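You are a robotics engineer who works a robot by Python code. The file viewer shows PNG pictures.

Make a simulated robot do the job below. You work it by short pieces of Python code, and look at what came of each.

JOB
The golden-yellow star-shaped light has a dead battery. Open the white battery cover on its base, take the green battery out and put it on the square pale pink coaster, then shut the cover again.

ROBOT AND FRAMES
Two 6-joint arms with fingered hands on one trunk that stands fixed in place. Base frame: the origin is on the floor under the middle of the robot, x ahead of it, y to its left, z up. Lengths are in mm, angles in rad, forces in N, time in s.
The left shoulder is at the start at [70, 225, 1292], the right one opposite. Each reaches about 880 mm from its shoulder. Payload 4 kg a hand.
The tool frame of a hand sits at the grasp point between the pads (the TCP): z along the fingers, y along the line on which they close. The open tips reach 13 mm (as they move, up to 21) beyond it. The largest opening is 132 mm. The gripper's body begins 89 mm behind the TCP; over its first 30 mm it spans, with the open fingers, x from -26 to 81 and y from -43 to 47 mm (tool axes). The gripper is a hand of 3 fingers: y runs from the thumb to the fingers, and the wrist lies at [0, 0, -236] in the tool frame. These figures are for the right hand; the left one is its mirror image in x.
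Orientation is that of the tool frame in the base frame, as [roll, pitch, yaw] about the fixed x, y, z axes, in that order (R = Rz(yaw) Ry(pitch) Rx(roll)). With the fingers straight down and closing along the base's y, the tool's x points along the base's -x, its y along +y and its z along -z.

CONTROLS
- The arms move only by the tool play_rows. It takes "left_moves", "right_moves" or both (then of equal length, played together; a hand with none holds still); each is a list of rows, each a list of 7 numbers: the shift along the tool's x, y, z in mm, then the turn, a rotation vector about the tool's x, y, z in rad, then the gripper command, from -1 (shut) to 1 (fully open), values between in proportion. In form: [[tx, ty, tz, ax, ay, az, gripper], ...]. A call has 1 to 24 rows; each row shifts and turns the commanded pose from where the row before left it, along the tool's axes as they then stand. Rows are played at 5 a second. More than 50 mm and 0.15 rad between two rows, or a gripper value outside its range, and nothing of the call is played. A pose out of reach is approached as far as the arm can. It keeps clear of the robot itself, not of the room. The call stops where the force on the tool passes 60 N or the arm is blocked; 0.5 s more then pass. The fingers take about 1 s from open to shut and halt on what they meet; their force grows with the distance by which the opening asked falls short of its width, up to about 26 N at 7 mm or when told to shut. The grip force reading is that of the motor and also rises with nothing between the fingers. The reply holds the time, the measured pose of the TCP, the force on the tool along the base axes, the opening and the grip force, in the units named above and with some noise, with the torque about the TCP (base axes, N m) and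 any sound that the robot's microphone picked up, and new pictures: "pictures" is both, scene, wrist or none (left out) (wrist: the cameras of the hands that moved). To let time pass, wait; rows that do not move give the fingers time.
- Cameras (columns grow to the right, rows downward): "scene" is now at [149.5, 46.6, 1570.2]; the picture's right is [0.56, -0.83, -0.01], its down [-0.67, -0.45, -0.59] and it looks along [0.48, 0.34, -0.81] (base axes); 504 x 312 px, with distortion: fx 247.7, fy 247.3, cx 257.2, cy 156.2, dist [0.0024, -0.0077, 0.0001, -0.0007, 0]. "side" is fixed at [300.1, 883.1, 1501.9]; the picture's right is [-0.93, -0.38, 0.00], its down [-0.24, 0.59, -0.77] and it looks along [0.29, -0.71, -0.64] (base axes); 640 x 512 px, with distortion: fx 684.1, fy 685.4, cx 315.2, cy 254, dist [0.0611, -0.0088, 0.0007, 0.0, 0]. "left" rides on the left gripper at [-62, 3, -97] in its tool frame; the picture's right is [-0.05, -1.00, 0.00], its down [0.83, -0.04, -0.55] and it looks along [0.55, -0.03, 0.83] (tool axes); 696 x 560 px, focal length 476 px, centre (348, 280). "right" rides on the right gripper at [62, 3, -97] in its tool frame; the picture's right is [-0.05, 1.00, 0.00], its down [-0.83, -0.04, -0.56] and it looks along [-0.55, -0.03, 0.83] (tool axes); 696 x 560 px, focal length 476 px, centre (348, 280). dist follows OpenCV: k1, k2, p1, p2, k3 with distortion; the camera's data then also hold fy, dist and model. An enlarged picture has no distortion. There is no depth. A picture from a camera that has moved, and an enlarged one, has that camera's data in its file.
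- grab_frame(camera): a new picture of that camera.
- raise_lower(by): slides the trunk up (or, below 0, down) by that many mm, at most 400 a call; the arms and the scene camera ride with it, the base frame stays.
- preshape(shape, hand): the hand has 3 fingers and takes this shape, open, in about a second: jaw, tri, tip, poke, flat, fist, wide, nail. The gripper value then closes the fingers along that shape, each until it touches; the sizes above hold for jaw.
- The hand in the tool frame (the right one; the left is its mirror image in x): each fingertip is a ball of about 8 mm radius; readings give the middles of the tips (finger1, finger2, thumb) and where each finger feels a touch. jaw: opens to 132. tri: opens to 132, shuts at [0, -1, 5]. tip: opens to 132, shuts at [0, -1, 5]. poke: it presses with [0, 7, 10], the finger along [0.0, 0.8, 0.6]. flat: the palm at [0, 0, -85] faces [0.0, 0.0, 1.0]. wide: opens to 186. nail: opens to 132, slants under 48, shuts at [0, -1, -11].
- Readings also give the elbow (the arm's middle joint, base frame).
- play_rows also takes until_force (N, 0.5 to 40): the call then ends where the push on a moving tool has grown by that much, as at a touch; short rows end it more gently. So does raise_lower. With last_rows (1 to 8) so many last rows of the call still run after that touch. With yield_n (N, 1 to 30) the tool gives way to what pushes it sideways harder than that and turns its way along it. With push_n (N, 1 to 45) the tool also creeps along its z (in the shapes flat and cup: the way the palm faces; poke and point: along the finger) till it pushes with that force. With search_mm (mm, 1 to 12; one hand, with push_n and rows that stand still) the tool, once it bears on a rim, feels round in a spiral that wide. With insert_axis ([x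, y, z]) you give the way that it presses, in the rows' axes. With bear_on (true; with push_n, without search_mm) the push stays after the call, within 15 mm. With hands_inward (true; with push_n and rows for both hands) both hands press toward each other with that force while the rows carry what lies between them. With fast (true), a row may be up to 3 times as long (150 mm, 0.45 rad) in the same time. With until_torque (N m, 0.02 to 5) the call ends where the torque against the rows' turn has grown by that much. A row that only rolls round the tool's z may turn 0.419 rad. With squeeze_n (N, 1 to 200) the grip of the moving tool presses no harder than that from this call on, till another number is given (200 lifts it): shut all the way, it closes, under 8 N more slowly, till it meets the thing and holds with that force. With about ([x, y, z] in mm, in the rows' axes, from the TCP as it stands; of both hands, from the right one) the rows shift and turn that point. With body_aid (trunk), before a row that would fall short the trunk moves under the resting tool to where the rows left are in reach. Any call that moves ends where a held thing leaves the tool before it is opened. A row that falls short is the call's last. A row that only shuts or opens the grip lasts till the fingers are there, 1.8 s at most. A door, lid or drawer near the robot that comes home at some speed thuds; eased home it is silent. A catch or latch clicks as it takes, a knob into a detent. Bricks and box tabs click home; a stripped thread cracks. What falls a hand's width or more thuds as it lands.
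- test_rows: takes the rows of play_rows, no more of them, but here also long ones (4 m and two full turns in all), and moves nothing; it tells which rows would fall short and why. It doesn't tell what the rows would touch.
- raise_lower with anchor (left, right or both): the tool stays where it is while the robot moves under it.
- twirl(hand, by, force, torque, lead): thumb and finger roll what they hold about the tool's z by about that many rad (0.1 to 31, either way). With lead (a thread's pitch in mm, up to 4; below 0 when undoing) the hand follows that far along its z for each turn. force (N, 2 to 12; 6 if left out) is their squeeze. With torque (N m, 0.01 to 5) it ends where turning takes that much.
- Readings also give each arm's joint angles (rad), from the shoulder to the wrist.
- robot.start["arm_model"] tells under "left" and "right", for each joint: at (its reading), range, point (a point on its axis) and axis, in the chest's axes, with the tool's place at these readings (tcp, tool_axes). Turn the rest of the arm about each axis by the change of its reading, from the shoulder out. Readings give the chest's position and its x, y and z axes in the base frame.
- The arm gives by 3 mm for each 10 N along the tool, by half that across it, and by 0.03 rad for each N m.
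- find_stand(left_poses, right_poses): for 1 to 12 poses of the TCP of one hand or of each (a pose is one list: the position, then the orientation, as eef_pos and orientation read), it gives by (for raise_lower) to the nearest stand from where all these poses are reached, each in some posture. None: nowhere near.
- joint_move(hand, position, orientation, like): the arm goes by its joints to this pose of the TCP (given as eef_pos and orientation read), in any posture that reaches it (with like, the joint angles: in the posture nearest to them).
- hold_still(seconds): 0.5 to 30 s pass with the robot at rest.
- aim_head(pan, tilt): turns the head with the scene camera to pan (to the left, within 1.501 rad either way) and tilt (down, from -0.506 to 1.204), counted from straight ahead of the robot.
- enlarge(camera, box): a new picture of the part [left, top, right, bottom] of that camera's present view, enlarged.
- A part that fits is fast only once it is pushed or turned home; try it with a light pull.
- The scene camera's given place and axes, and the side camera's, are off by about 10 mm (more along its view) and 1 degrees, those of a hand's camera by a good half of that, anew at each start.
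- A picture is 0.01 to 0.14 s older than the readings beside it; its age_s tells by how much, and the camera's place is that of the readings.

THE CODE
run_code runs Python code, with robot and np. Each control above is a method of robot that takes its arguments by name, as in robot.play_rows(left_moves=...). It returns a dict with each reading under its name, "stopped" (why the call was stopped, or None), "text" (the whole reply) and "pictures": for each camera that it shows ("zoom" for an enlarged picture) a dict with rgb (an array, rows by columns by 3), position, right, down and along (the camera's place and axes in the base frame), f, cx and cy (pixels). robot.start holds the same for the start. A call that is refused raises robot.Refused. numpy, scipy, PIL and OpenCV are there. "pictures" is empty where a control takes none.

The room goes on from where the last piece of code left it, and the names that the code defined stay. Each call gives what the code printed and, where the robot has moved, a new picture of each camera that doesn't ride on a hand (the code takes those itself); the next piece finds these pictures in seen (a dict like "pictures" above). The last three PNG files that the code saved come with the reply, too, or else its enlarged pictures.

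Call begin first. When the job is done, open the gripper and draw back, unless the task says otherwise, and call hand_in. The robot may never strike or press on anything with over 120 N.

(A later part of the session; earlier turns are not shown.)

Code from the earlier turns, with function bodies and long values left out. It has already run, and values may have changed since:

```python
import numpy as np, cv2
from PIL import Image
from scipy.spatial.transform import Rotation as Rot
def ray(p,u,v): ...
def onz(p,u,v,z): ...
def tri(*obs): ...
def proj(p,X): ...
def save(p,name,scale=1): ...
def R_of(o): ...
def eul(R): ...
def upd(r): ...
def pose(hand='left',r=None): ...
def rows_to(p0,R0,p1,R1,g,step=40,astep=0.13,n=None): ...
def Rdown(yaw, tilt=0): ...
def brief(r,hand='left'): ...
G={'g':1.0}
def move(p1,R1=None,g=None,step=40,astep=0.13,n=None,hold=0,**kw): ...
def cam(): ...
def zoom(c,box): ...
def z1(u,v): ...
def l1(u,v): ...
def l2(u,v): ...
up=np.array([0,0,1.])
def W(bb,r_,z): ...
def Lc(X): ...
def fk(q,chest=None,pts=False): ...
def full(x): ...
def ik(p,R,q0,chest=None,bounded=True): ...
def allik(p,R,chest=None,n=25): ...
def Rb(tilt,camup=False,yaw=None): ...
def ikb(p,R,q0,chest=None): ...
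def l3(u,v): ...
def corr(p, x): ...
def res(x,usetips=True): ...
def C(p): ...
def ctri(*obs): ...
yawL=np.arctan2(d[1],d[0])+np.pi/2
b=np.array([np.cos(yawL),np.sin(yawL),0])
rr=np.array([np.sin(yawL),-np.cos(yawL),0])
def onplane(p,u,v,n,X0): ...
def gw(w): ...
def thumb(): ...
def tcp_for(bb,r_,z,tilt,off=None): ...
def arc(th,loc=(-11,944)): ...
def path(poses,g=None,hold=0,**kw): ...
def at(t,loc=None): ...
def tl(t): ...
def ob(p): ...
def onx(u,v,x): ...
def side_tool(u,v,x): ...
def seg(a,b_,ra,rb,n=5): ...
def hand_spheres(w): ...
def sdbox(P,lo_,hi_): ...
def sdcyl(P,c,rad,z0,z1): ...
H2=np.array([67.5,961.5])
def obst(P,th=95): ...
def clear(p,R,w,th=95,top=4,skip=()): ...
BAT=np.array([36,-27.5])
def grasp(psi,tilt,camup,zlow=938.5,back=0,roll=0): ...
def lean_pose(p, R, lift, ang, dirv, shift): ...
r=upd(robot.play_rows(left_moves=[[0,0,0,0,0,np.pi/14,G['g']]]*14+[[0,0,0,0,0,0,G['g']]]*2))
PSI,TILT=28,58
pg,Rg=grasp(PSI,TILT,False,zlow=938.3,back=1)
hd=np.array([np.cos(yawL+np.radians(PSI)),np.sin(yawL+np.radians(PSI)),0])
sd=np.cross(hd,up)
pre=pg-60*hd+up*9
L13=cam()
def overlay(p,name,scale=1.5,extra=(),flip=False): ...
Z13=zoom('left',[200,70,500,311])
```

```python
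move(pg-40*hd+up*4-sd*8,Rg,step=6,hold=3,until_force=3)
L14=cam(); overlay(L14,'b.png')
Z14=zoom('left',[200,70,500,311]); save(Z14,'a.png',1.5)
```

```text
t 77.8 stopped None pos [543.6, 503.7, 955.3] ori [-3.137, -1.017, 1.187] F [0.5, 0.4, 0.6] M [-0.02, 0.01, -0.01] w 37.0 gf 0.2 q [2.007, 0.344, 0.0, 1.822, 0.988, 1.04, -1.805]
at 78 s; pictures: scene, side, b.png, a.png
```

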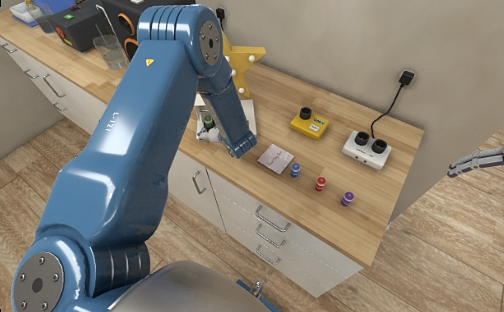

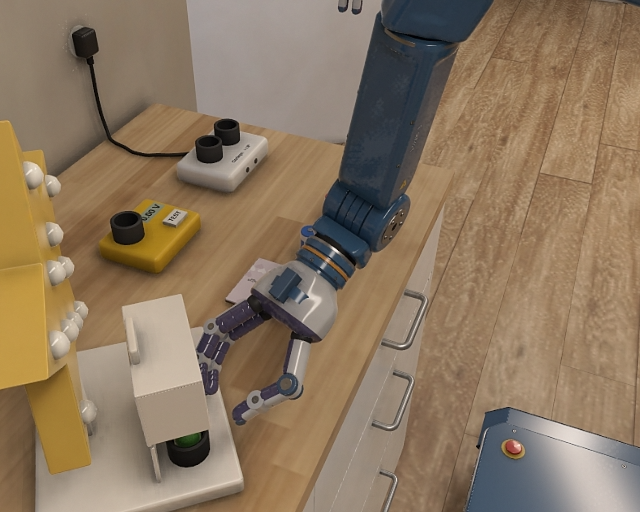

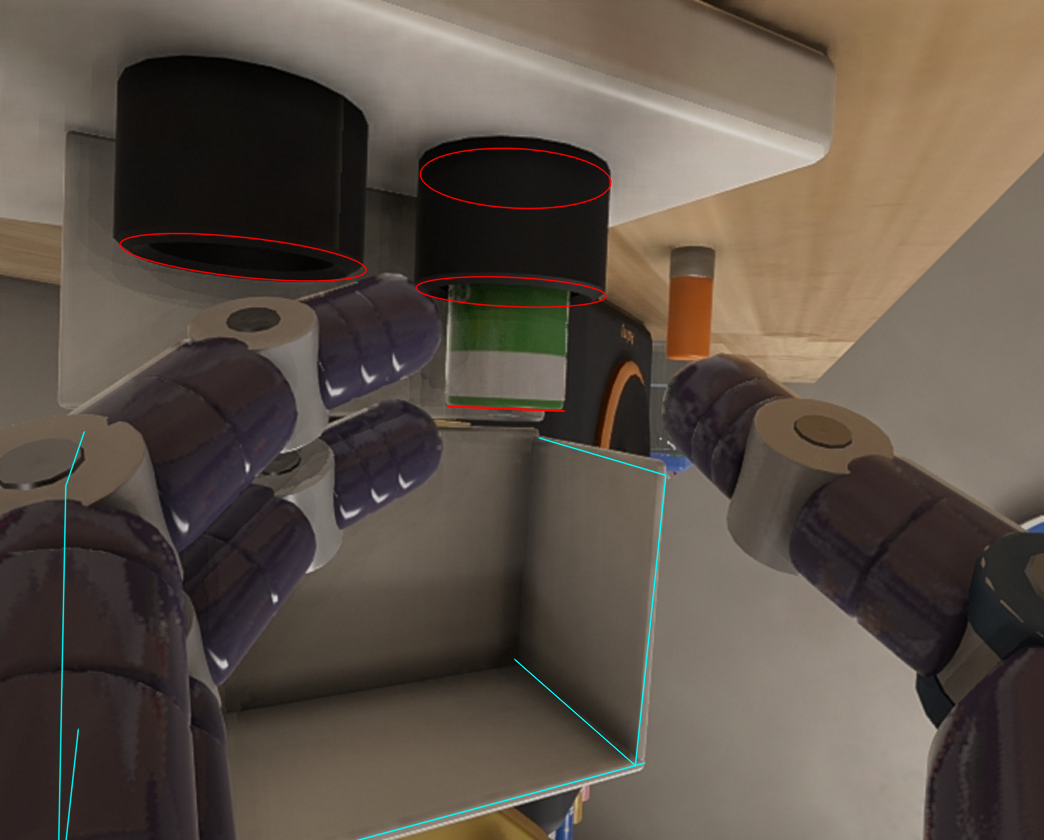

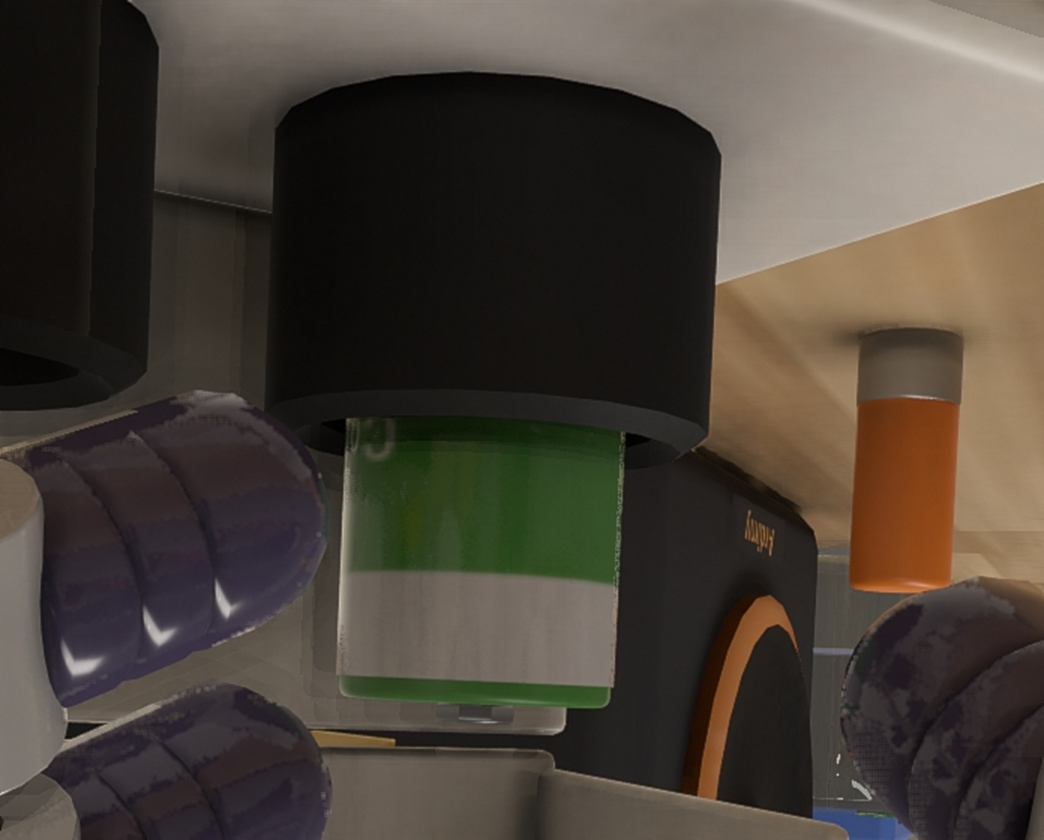

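```python
def obst(P,th=95):
    t=np.radians(th);x=P[:,0]-H2[0];y=P[:,2]-H2[1]
    Q=np.c_[x*np.cos(t)-y*np.sin(t)+H2[0],P[:,1],x*np.sin(t)+y*np.cos(t)+H2[1]]
    return {'Lwall':sdbox(Q,(0,-57.5,906),(69,-54.3,963)),'Rwall':sdbox(Q,(0,54.3,906),(69,57.5,963)),'front':sdbox(Q,(0,-57.5,906),(3,57.5,963)),'top':sdbox(Q,(0,-57.5,960),(69,57.5,963)),
     'tab':sdbox(Q,(-17,-22,952),(0,22,960)),'back':sdbox(P,(65.5,-57.5,902),(69,57.5,961)),'base':sdbox(P,(-17,-74,880),(177,143,903)),'sockL':sdcyl(P,(36,-27.6),21.2,902,928.5),'sockR':sdcyl(P,(36,27.6),21.2,902,928.5),
     'switch':sdbox(P,(20,95,904),(42,110,928)),'star':sdbox(P,(106,-130,962),(150,190,1300))}
pg,Rg=grasp(PSI,TILT,False,zlow=937.3,back=1)
r=move(pg-30*hd+up*4,Rg,g=gw(34),step=4,hold=2,until_force=2.5)
if not r['stopped']: r=move(pg-12*hd+up*2,Rg,step=4,hold=3,until_force=2.5)
p,R=pose(); print('err h,s,z',(p-pg)@hd,(p-pg)@sd,(p-pg)[2],clear(p,R,34))
L15=cam(); overlay(L15,'b.png')
save(zoom('side',[100,260,380,484]),'c.png',1.5)
```

```text
t 79.2 stopped None pos [553.0, 508.7, 952.9] ori [-3.141, -1.01, 1.197] F [-0.4, -0.2, -0.5] M [0.0, 0.01, -0.01] w 34.8 gf 0.0 q [2.0, 0.349, 0.0, 1.78, 1.005, 1.016, -1.836]
t 81.0 stopped None pos [560.0, 527.4, 952.9] ori [-3.141, -1.01, 1.197] F [-0.2, 0.1, 0.0] M [-0.01, -0.01, 0.01] w 34.8 gf 0.1 q [1.99, 0.393, 0.0, 1.728, 0.984, 0.997, -1.88]
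err h,s,z -11.27483245280543 -1.2046959169158364 2.6678426721102824 [(4.4, 'sockR', 'f-0'), (4.9, 'Rwall', 'f-9'), (6.4, 'sockL', 'f-0'), (6.5, 'Lwall', 't1')]
at 81 s; pictures: scene, side, b.png, c.png
```

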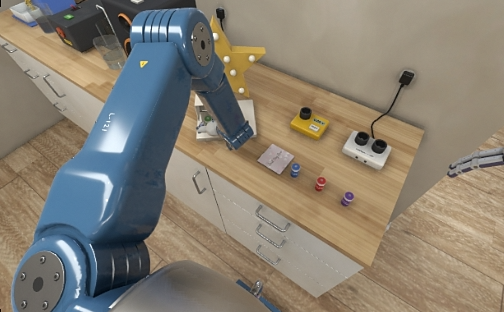

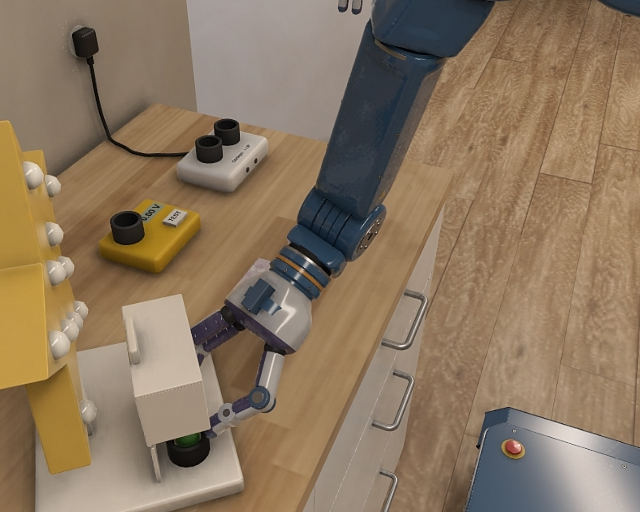

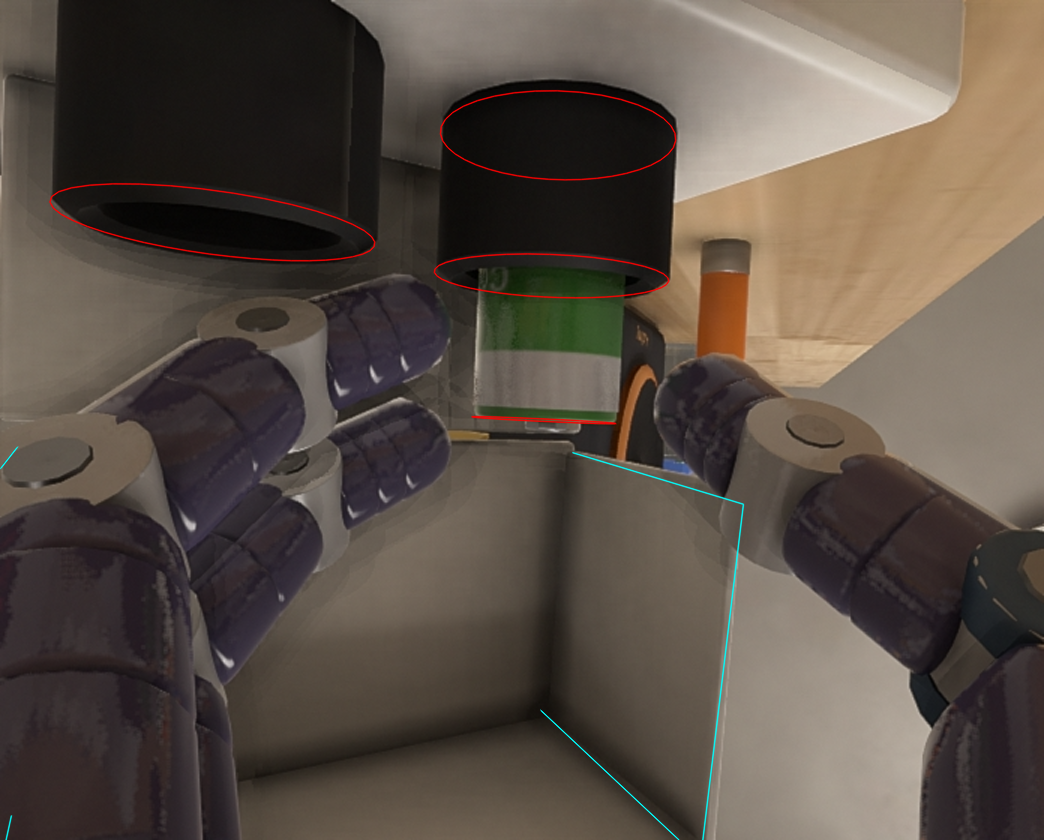

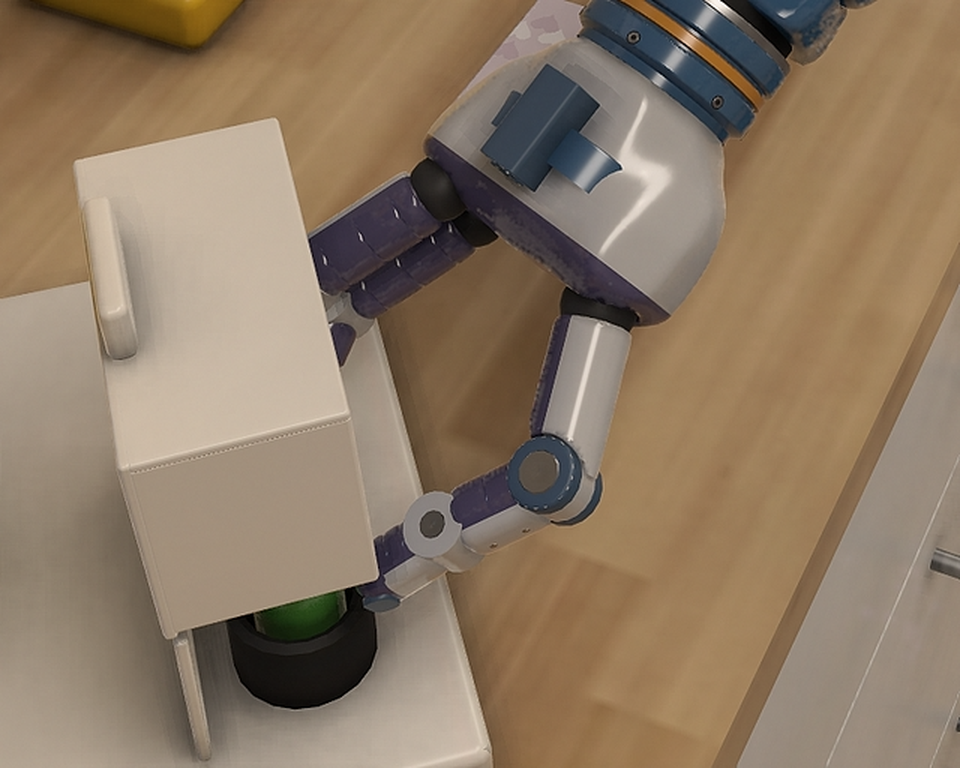

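```python
r=move(pg+0.5*sd,Rg,step=2.5,hold=3,until_force=2.5)
p,R=pose(); print('err h,s,z',(p-pg)@hd,(p-pg)@sd,(p-pg)[2],clear(p,R,34)); print(r.get('left_touch'))
L15=cam(); overlay(L15,'b.png')
save(zoom('side',[130,370,260,474]),'c.png',1.5)
save(zoom('scene',[185,95,245,145]),'a.png',1.5)
```

```text
t 82.8 stopped None pos [566.5, 536.7, 951.7] ori [-3.141, -1.01, 1.197] F [0.7, 0.5, 0.0] M [-0.02, 0.03, -0.01] w 34.8 gf 0.0 q [1.977, 0.41, 0.0, 1.691, 0.979, 0.981, -1.902]
err h,s,z -0.23318154833666835 1.4071894756397858 1.4678426721103506 [(0.7, 'Lwall', 't3'), (2.7, 'back', 'f+16'), (3.8, 'top', 'f+16'), (4.0, 'sockL', 'f-0')]
None
at 83 s; pictures: scene, side, b.png, c.png, a.png
```

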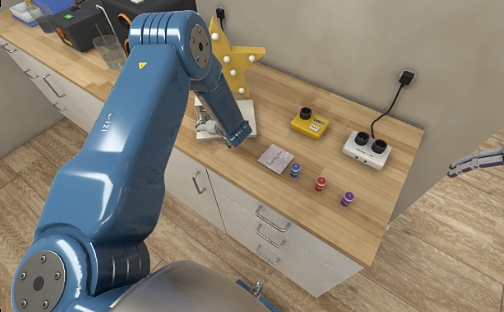

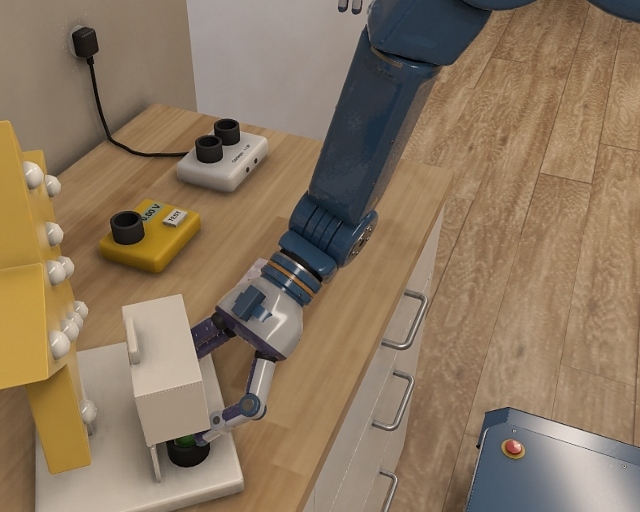

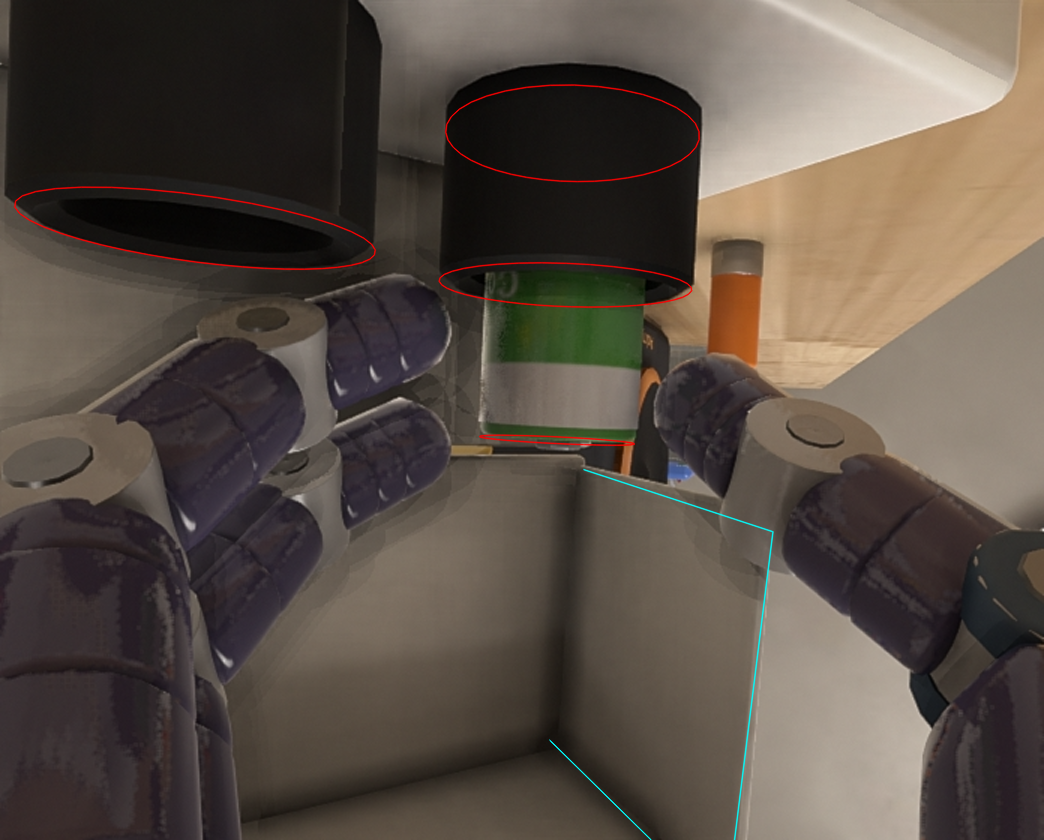

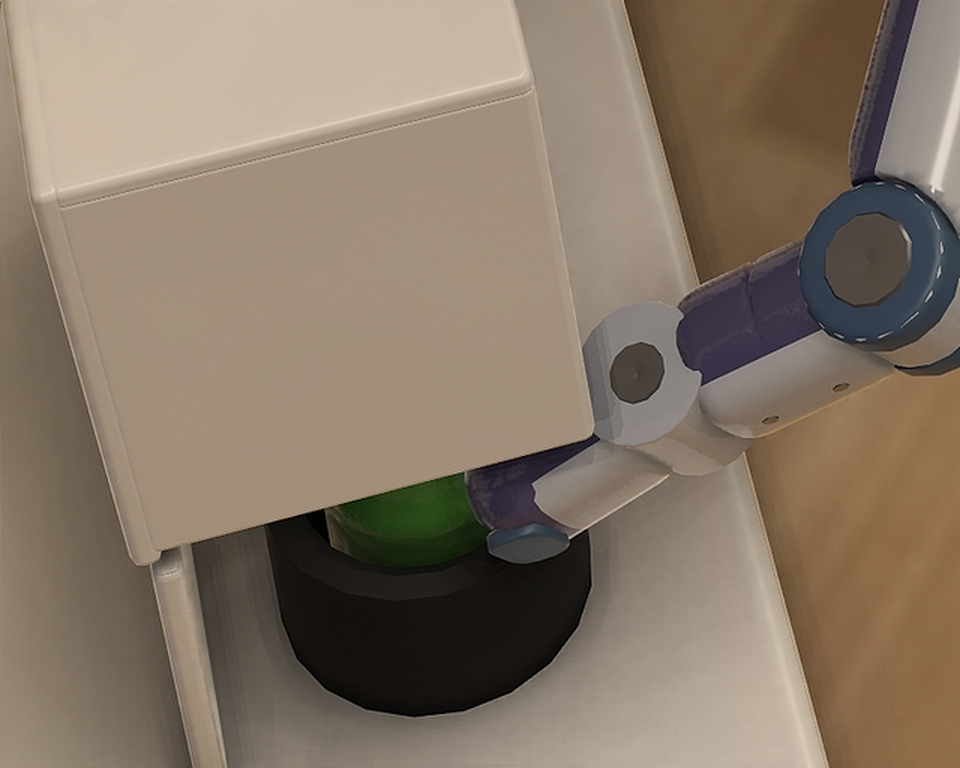

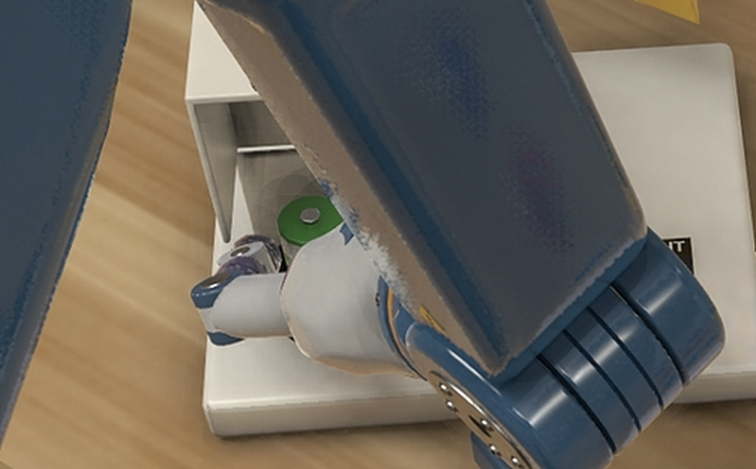

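```python
p,R=pose()
rows=[[*map(float,R.T@np.array([0,0,-1.0])),0,0,0,G['g']],[0,0,0,0,0,0,G['g']]]
r=upd(robot.play_rows(left_moves=rows)); brief(r)
r=upd(robot.play_rows(left_moves=[[0,0,0,0,0,0,-1]]*4,squeeze_n=7)); G['g']=-1; brief(r)
print(r['left_fingertips'],r.get('left_touch'),r.get('left_mean force'))
p,R=pose(); print('err h,s,z',(p-pg)@hd,(p-pg)@sd,(p-pg)[2])
L16=cam(); overlay(L16,'b.png')
save(zoom('side',[130,370,260,474]),'c.png',1.5)
```

```text
t 83.3 stopped None pos [565.9, 537.1, 950.2] ori [-3.141, -1.01, 1.197] F [1.0, -1.0, -0.8] M [0.01, 0.0, -0.03] w 34.8 gf 0.1 q [1.976, 0.412, 0.0, 1.688, 0.977, 0.979, -1.904]
t 85.4 stopped None pos [565.9, 537.0, 950.3] ori [3.14, -1.011, 1.199] F [-0.3, -1.0, -0.1] M [-0.01, 0.01, -0.02] w 21.8 gf 6.7 q [1.976, 0.414, 0.0, 1.688, 0.976, 0.979, -1.904]
[[-11.5, 18.8, 4.2], [12.0, 16.7, 4.7], [0.0, -20.6, 4.0]] [[-9.8, 11.3, 7.5], [6.4, 12.7, 5.0], [-0.1, -12.7, 2.5]] [0.07, -0.18, 0.34]
err h,s,z -0.17561385762688697 0.7388437859055415 0.06784267211025963
at 85 s; pictures: scene, side, b.png, c.png
```

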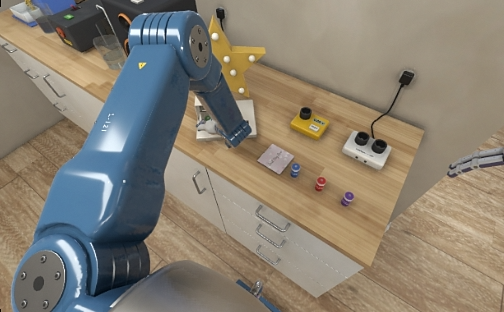

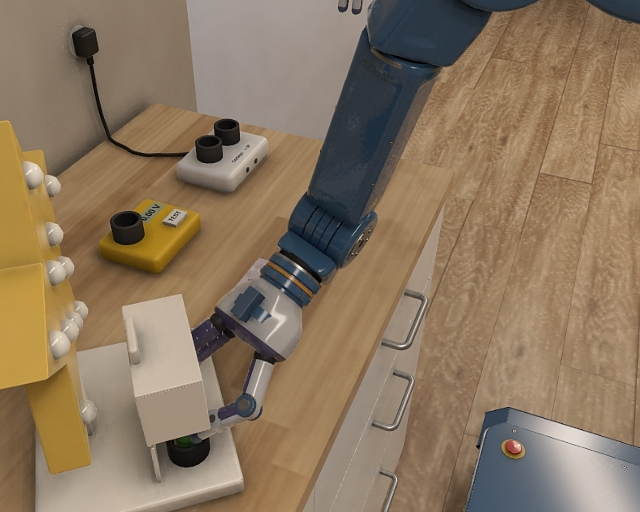

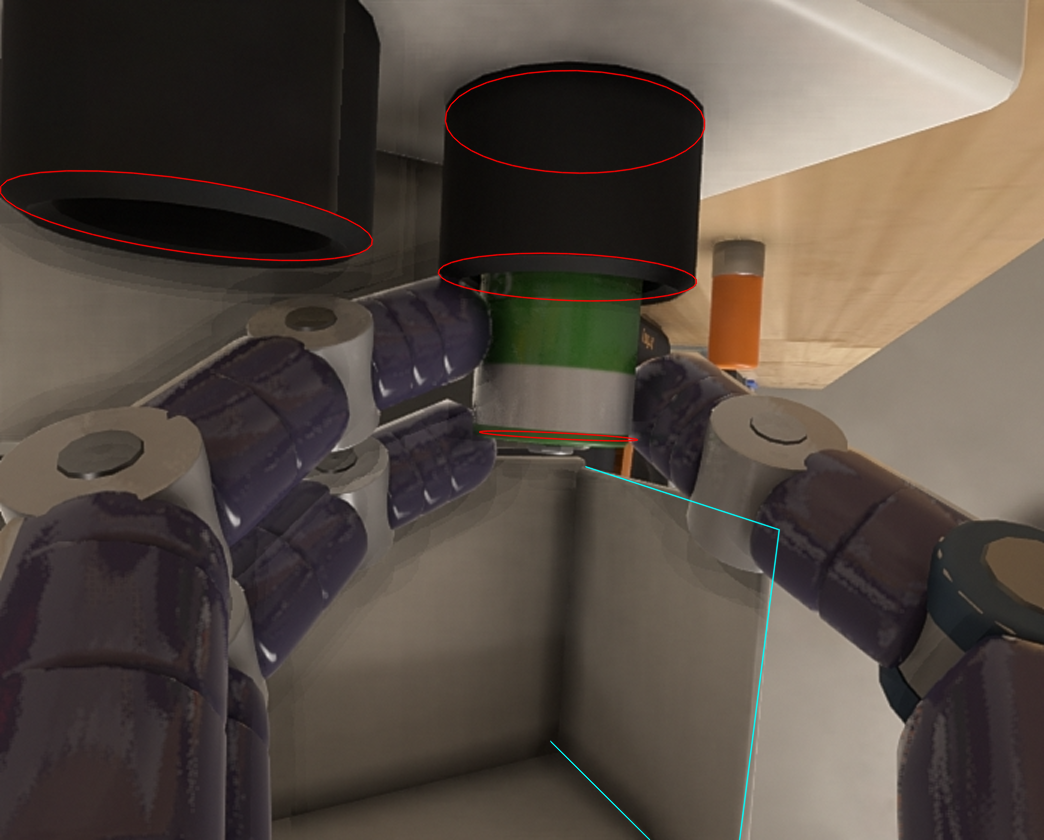

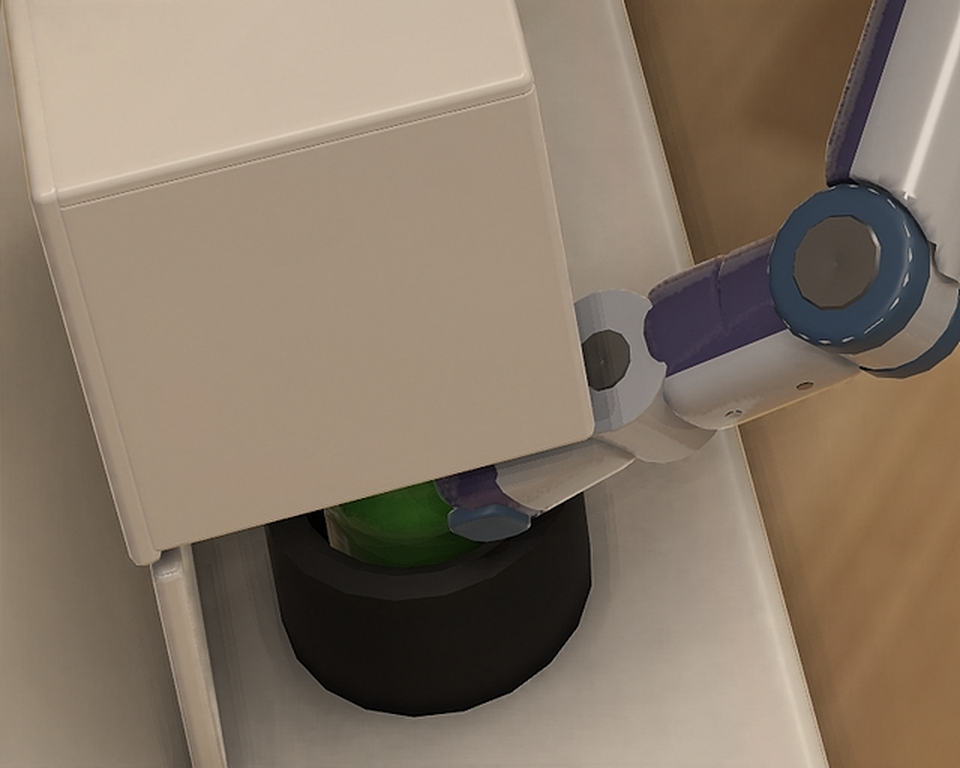

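```python
pG,RG=pose()
BATT={'c':RG.T@(W(BAT[0],BAT[1],954.5)-pG),'ax':RG.T@up}   # top centre and axis in the tool frame
dv=np.cos(np.radians(45))*rr-np.sin(np.radians(45))*b
def lp(l): return lean_pose(pG,RG,l,min(7,l*0.5),dv,min(1.2,l*0.2))
for l in (2,4,8,12,16,20,24,30): print(l,clear(*lp(l),23,top=3,skip=('sockL',)))
r=path([lp(l) for l in (2,4,6,8,10,12,14)],hold=3,until_force=4,squeeze_n=9)
print(r['left_fingertips'])
L16=cam(); overlay(L16,'b.png')
save(zoom('side',[130,370,260,474]),'c.png',1.5)
```

```text
2 [(3.1, 'Lwall', 't3'), (6.2, 'back', 'f+16'), (6.7, 'Rwall', 'f-9')]
4 [(3.3, 'Lwall', 't3'), (6.0, 'Rwall', 'f-9'), (6.9, 'back', 'f+16')]
8 [(3.9, 'Lwall', 't2'), (4.9, 'Rwall', 'f-9'), (8.4, 'back', 'f+16')]
12 [(4.0, 'Rwall', 'f-9'), (4.6, 'Lwall', 't16'), (10.2, 'top', 'f+16')]
16 [(3.4, 'Lwall', 't16'), (3.6, 'Rwall', 'f-9'), (11.4, 'top', 'f+16')]
20 [(3.6, 'Lwall', 't16'), (3.6, 'Rwall', 'f-9'), (12.0, 'top', 'f+16')]
24 [(3.6, 'Rwall', 'f-9'), (3.9, 'Lwall', 't16'), (12.7, 'top', 'f+16')]
30 [(3.7, 'Rwall', 'f-9'), (4.4, 'Lwall', 't16'), (10.5, 'front', 'f+11')]
t 88.2 stopped None pos [565.6, 531.8, 963.3] ori [-3.062, -1.125, 1.117] F [0.7, 0.2, -0.6] M [0.02, -0.03, -0.01] w 17.0 gf 9.4 q [1.944, 0.351, 0.0, 1.702, 0.979, 1.1, -1.869]
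    left_mean force [0.47, -0.11, -0.77]
    left_touch [[-10.3, 12.9, 7.0], [5.6, 11.3, 8.3], [-0.9, -10.9, 3.8]]
    right_mean force [0.26, -0.13, 0.14]
[[-11.4, 18.4, 5.8], [11.8, 13.0, 4.1], [-0.2, -17.4, 3.7]]
at 88 s; pictures: scene, side, b.png, c.png
```

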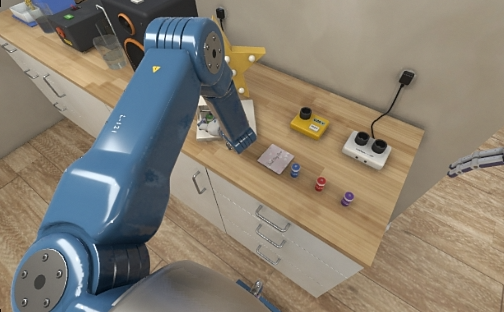

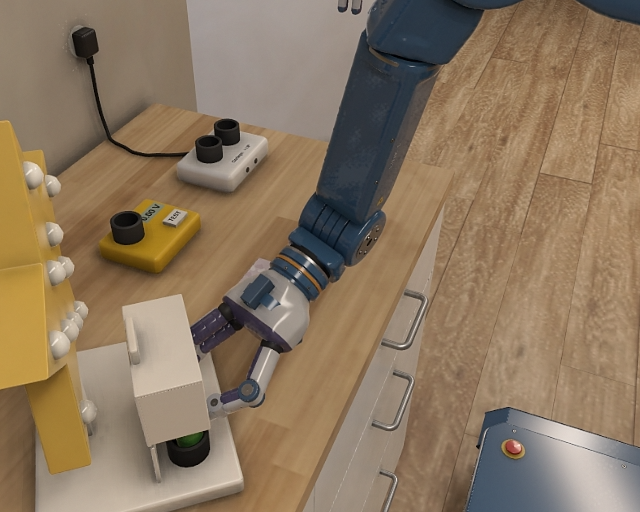

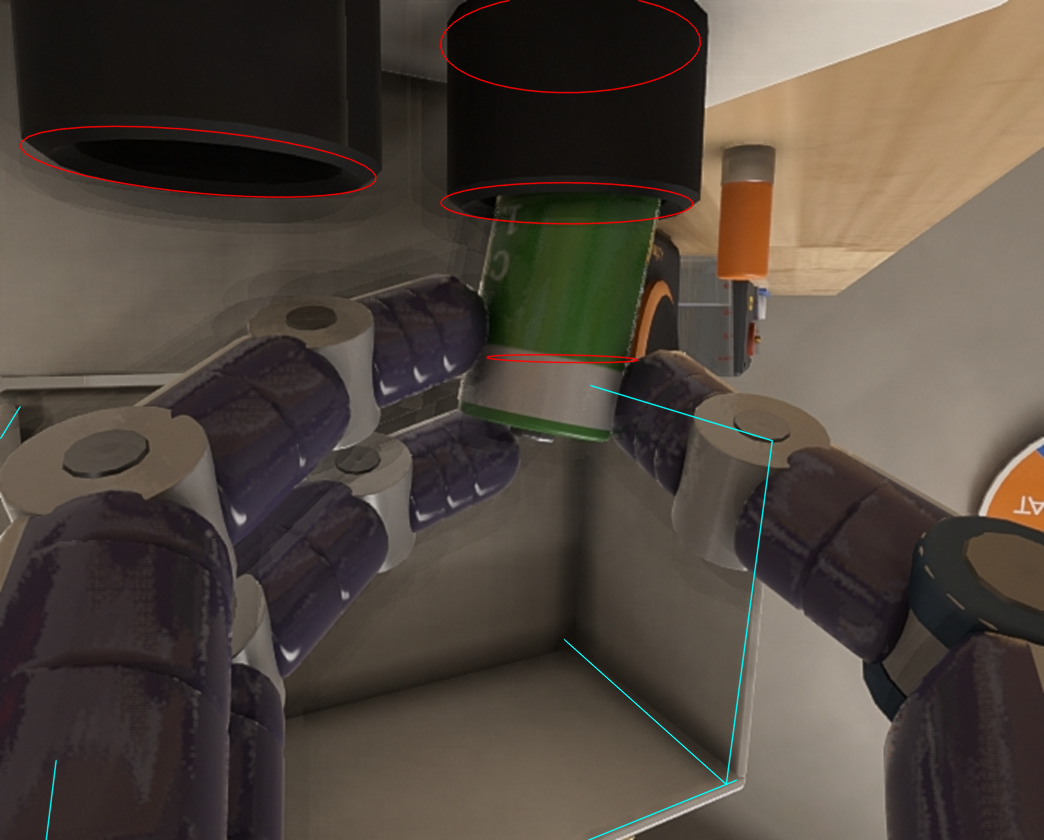

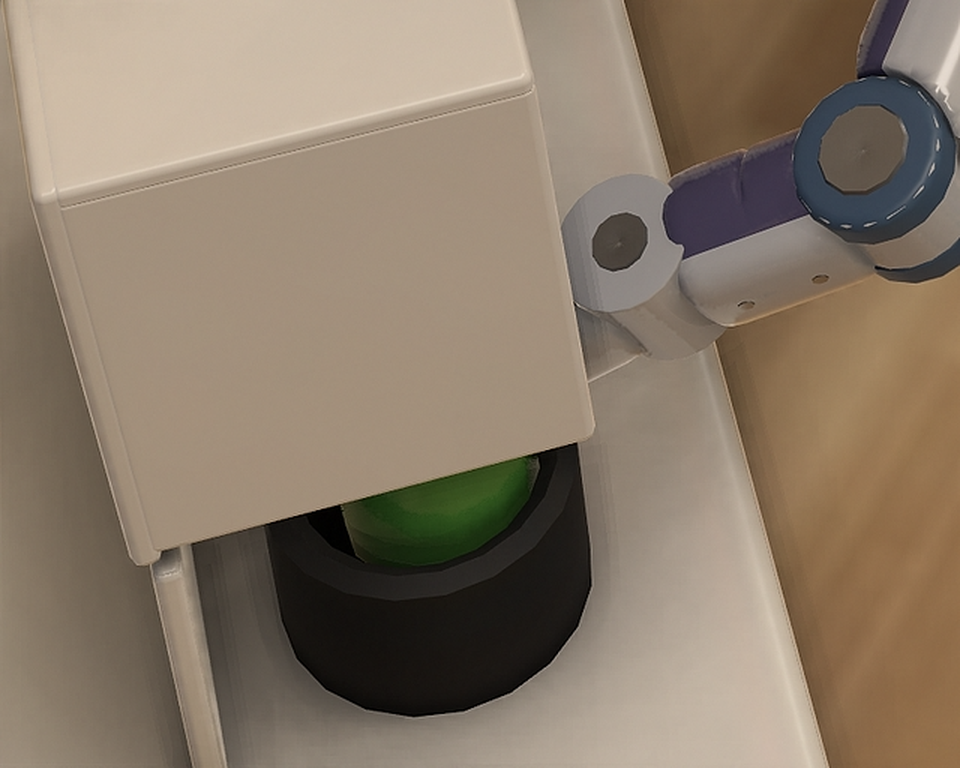

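```python
r=path([lp(l) for l in (12,10,8,6,4,3,2,1.2)],hold=2,until_force=2.5)
print(r['left_fingertips'])
p,R=pose(); print('err h,s,z',(p-pg)@hd,(p-pg)@sd,(p-pg)[2])
L16=cam(); overlay(L16,'a.png')
```

```text
t 90.2 stopped stopped in row 8 (left hand): the force on the tool changed by as much as was asked; the commanded pose now lies on the row's line, as far along as the tool got pos [566.4, 533.2, 953.3] ori [3.141, -1.037, 1.199] F [0.8, -0.2, 0.9] M [0.02, -0.07, -0.02] w 16.1 gf 8.7 q [1.969, 0.391, 0.0, 1.698, 0.981, 1.011, -1.881]
    left_touch [[-9.9, 13.0, 6.9], [6.8, 12.1, 7.3], [-1.2, -10.6, 4.4]]
[[-11.8, 18.3, 6.3], [12.1, 12.7, 5.0], [-0.2, -17.4, 3.7]]
err h,s,z -3.5233333993070435 2.6050629236952214 3.0678426721102596
at 90 s; pictures: scene, side, a.png
```

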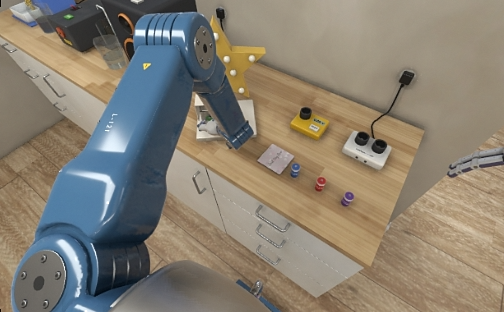

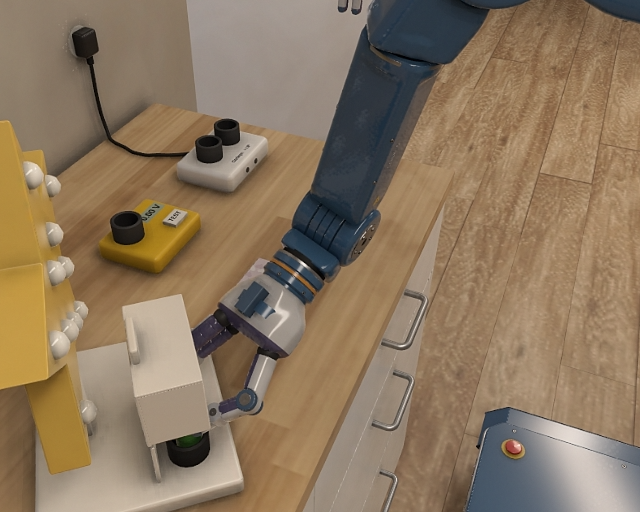

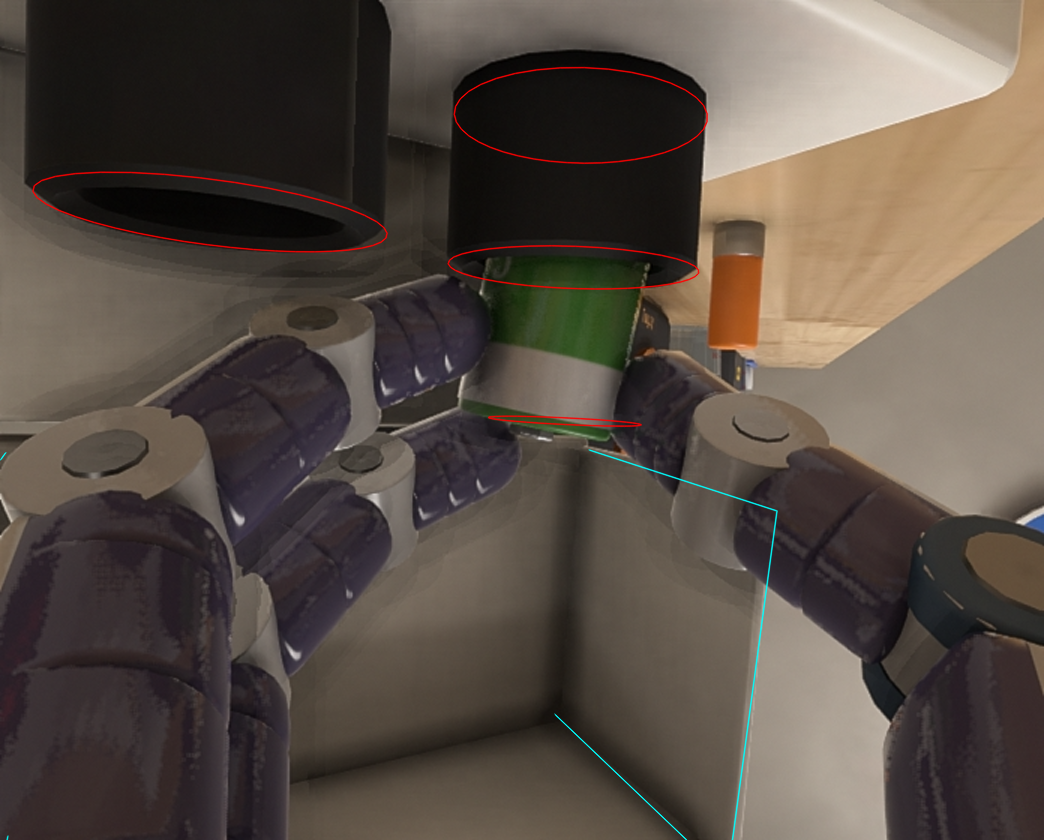

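```python
r=upd(robot.play_rows(left_moves=[[0,0,0,0,0,0,gw(36)]]*5)); G['g']=gw(36); brief(r); print(r['left_fingertips'],r.get('left_touch'))
L17=cam(); overlay(L17,'a.png')
save(zoom('side',[130,370,260,474]),'c.png',1.5)
for psi in (22,26,30):
  for tilt in (38,42,46):
    for back in (1,3):
      p,R=grasp(psi,tilt,False,zlow=937,back=back)
      s=f'{psi} {tilt} {back} pre {clear(p,R,33,top=2,skip=("sockL",))}'
      best=None
      for da in (45,60,75):
        for amax in (12,16,20):
          dv_=np.cos(np.radians(da))*rr-np.sin(np.radians(da))*b
          m=min(clear(*lean_pose(p,R,l,amax*l/28,dv_,0),22,top=1,skip=('sockL',))[0]+(l,da,amax) for l in (4,8,12,16,20,24,29))
          if best is None or m>best: best=m
      print(s,best)
```

```text
t 92.0 stopped None pos [564.0, 534.4, 953.3] ori [-3.134, -1.031, 1.193] F [-0.4, 0.4, -0.4] M [0.03, -0.03, 0.02] w 36.5 gf 0.0 q [1.976, 0.398, 0.0, 1.7, 0.979, 1.002, -1.892]
[[-11.8, 25.8, 5.5], [11.9, 25.7, 5.2], [-0.2, -26.6, 3.7]] None
22 38 1 pre [(-6.9, 'Lwall', 't4'), (2.8, 'sockR', 'f-16')] (-3.8, 'Lwall', 't4', 4, 45, 20)
22 38 3 pre [(-5.1, 'Lwall', 't4'), (2.2, 'sockR', 'f-16')] (-2.2, 'Lwall', 't4', 4, 45, 20)
22 42 1 pre [(-5.6, 'Lwall', 't4'), (3.3, 'sockR', 'f-16')] (-2.9, 'Lwall', 't4', 4, 45, 20)
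22 42 3 pre [(-3.8, 'Lwall', 't4'), (2.6, 'sockR', 'f-16')] (-1.4, 'Lwall', 't3', 4, 45, 20)
22 46 1 pre [(-4.4, 'Lwall', 't4'), (3.6, 'sockR', 'f-0')] (-2.0, 'Lwall', 't4', 4, 45, 20)
22 46 3 pre [(-2.5, 'Lwall', 't4'), (3.0, 'sockR', 'f-16')] (-0.9, 'Lwall', 't3', 4, 45, 20)
26 38 1 pre [(-4.7, 'Lwall', 't4'), (2.5, 'back', 'f+16')] (-1.5, 'Lwall', 't4', 4, 45, 20)
26 38 3 pre [(-2.8, 'Lwall', 't4'), (2.5, 'sockR', 'f-16')] (-0.2, 'Lwall', 't3', 4, 45, 20)
26 42 1 pre [(-3.4, 'Lwall', 't4'), (2.7, 'back', 'f+16')] (-0.7, 'Lwall', 't3', 4, 45, 20)
26 42 3 pre [(-1.5, 'Lwall', 't4'), (2.9, 'sockR', 'f-0')] (0.4, 'Lwall', 't3', 4, 45, 20)
26 46 1 pre [(-2.2, 'Lwall', 't4'), (3.0, 'back', 'f+16')] (-0.2, 'Lwall', 't3', 4, 45, 20)
26 46 3 pre [(-0.7, 'Lwall', 't3'), (3.1, 'sockR', 'f-0')] (1.1, 'Lwall', 't3', 4, 45, 20)
30 38 1 pre [(-2.3, 'Lwall', 't4'), (-0.4, 'front', 'palm')] (0.3, 'Lwall', 't3', 4, 60, 20)
30 38 3 pre [(-0.5, 'Lwall', 't3'), (1.3, 'front', 'palm')] (1.6, 'Lwall', 't3', 4, 60, 20)
30 42 1 pre [(-1.0, 'Lwall', 't4'), (1.3, 'back', 'f+16')] (0.9, 'Lwall', 't3', 4, 60, 20)
30 42 3 pre [(0.3, 'Lwall', 't3'), (3.0, 'back', 'f+16')] (2.3, 'Lwall', 't3', 4, 60, 20)
30 46 1 pre [(-0.3, 'Lwall', 't3'), (1.6, 'back', 'f+16')] (1.6, 'Lwall', 't3', 4, 60, 20)
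30 46 3 pre [(1.1, 'Lwall', 't3'), (3.2, 'sockR', 'f-0')] (3.1, 'Lwall', 't3', 4, 60, 20)
at 92 s; pictures: scene, side, a.png, c.png
```

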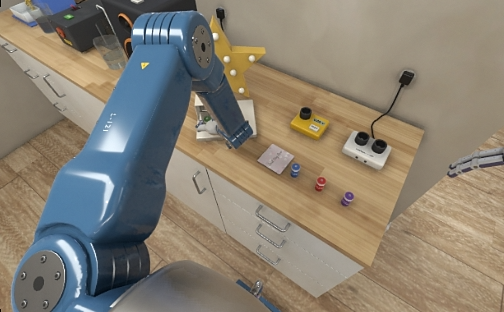

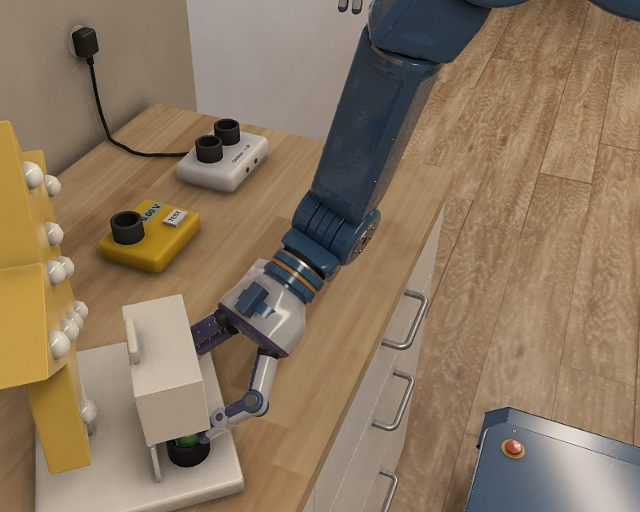

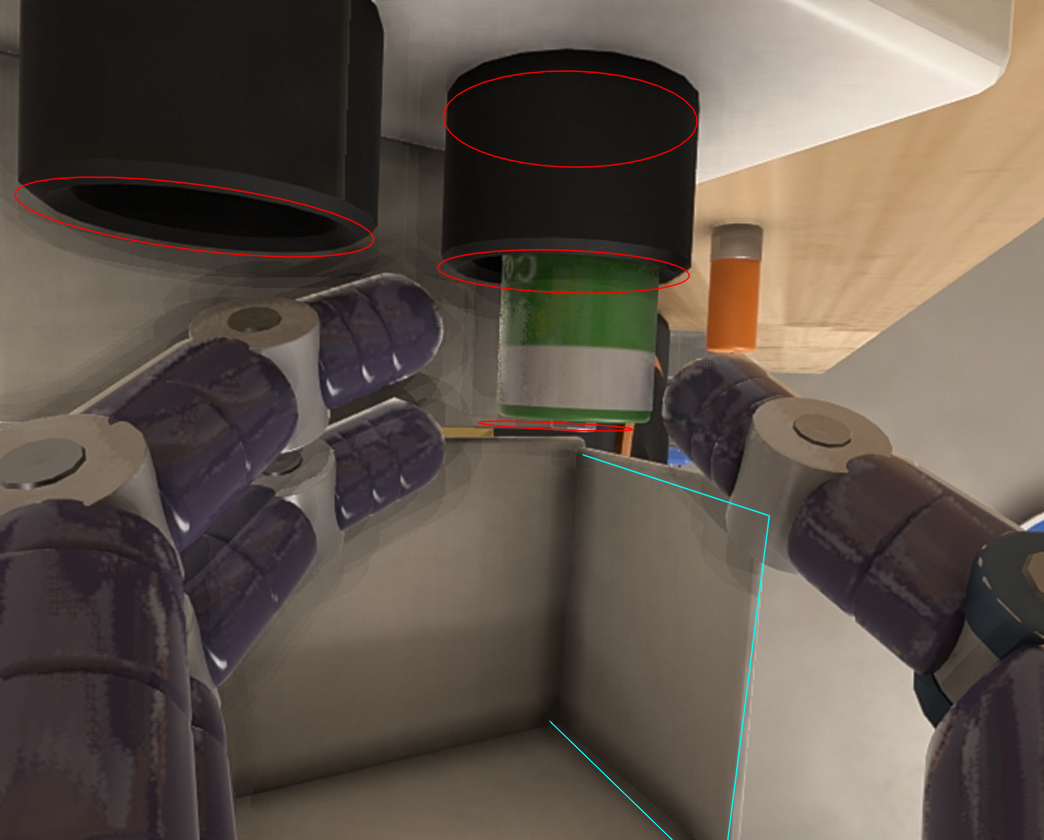

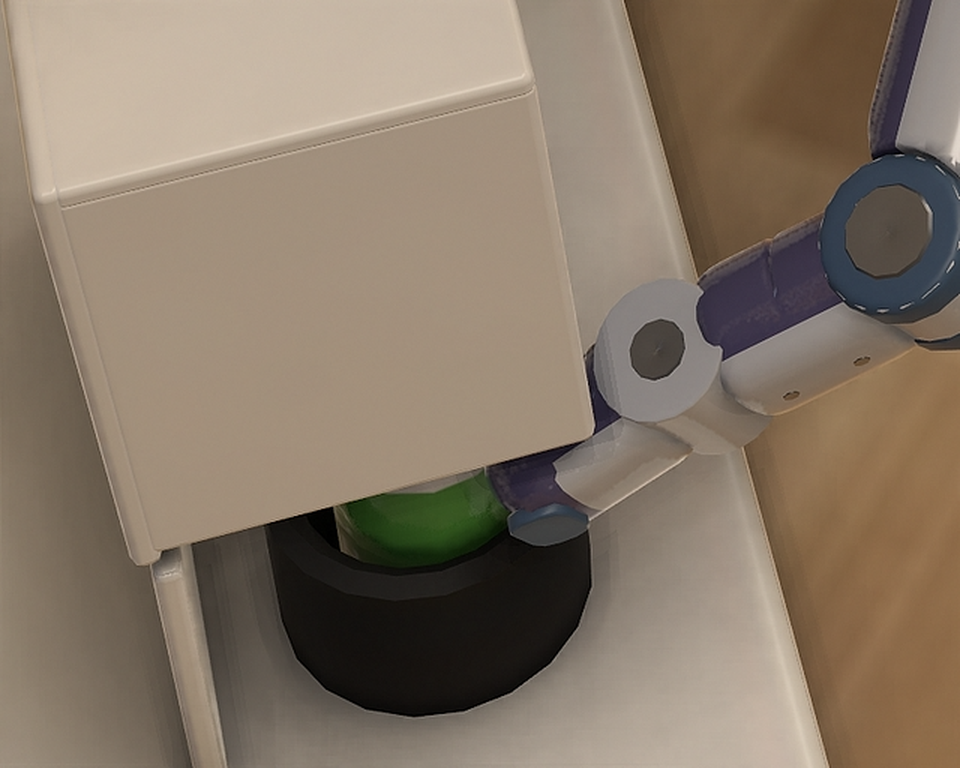

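```python
for psi in (31,33,35):
    p,R=grasp(psi,42,False,zlow=936.5,back=2.5)
    print(psi,'pre',clear(p,R,33,top=4))
    for da in (55,70):
        dv_=np.cos(np.radians(da))*rr-np.sin(np.radians(da))*b
        print('   ',da,[clear(*lean_pose(p,R,l,min(17,17*l/26),dv_,0),22,top=1,skip=('sockL',))[0] for l in (4,8,14,20,26,31)])
PSI,TILT=33,42
pg,Rg=grasp(PSI,TILT,False,zlow=936.5,back=2.5)
hd=np.array([np.cos(yawL+np.radians(PSI)),np.sin(yawL+np.radians(PSI)),0]); sd=np.cross(hd,up)
p,R=pose()
def chk(p0,R0,p1,R1,w,n=6,**k):
    rv=Rot.from_matrix(R0.T@R1).as_rotvec()
    return min(clear(p0+(p1-p0)*t,R0@Rot.from_rotvec(rv*t).as_matrix(),w,top=1,**k)[0] for t in np.linspace(0,1,n))
mid=pg-14*hd+3*up
print(chk(p,R,p-10*hd,R,36),chk(p-10*hd,R,mid,Rg,36),chk(mid,Rg,pg,Rg,34))
```

```text
31 pre [(0.7, 'Lwall', 't3'), (1.9, 'sockL', 'f-0'), (2.3, 'back', 'f+16'), (2.9, 'sockR', 'f-0')]
    55 [(2.5, 'Lwall', 't3'), (3.5, 'Lwall', 't3'), (4.9, 'Rwall', 'f-9'), (3.3, 'Rwall', 'f-9'), (3.2, 'Rwall', 'f-9'), (3.9, 'Rwall', 'f-9')]
    70 [(2.4, 'Lwall', 't3'), (3.0, 'Lwall', 't3'), (3.9, 'Lwall', 't2'), (4.8, 'Lwall', 't16'), (4.7, 'Lwall', 't16'), (5.2, 'Lwall', 't16')]
33 pre [(1.6, 'back', 'f+16'), (1.7, 'Lwall', 't3'), (1.9, 'sockL', 'f-0'), (2.5, 'front', 'palm')]
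    55 [(3.5, 'Lwall', 't3'), (4.5, 'Lwall', 't2'), (4.3, 'Rwall', 'f-9'), (2.0, 'Rwall', 'f-9'), (1.4, 'Rwall', 'f-9'), (1.9, 'Rwall', 'f-9')]
    70 [(3.4, 'Lwall', 't3'), (4.0, 'Lwall', 't3'), (4.8, 'Lwall', 't2'), (5.3, 'Lwall', 't16'), (5.2, 'Lwall', 't16'), (5.7, 'Lwall', 't16')]
35 pre [(0.3, 'front', 'palm'), (0.9, 'back', 'f+16'), (1.9, 'sockL', 'f-0'), (2.7, 'Lwall', 't3')]
    55 [(4.3, 'front', 'palm'), (5.3, 'Lwall', 't2'), (3.8, 'Rwall', 'f-9'), (1.1, 'Rwall', 'f-9'), (-0.2, 'Rwall', 'f-9'), (0.1, 'Rwall', 'f-9')]
    70 [(4.4, 'Lwall', 't3'), (4.9, 'Lwall', 't2'), (5.7, 'Lwall', 't2'), (4.5, 'Rwall', 'f-9'), (5.0, 'Rwall', 'f-9'), (5.7, 'Rwall', 'f-9')]
(1.1, 'Lwall', 't2') (-1.2, 'Rwall', 'f-9') (-0.7, 'Rwall', 'f-9')
at 92 s; pictures: none, as the robot has not moved
```

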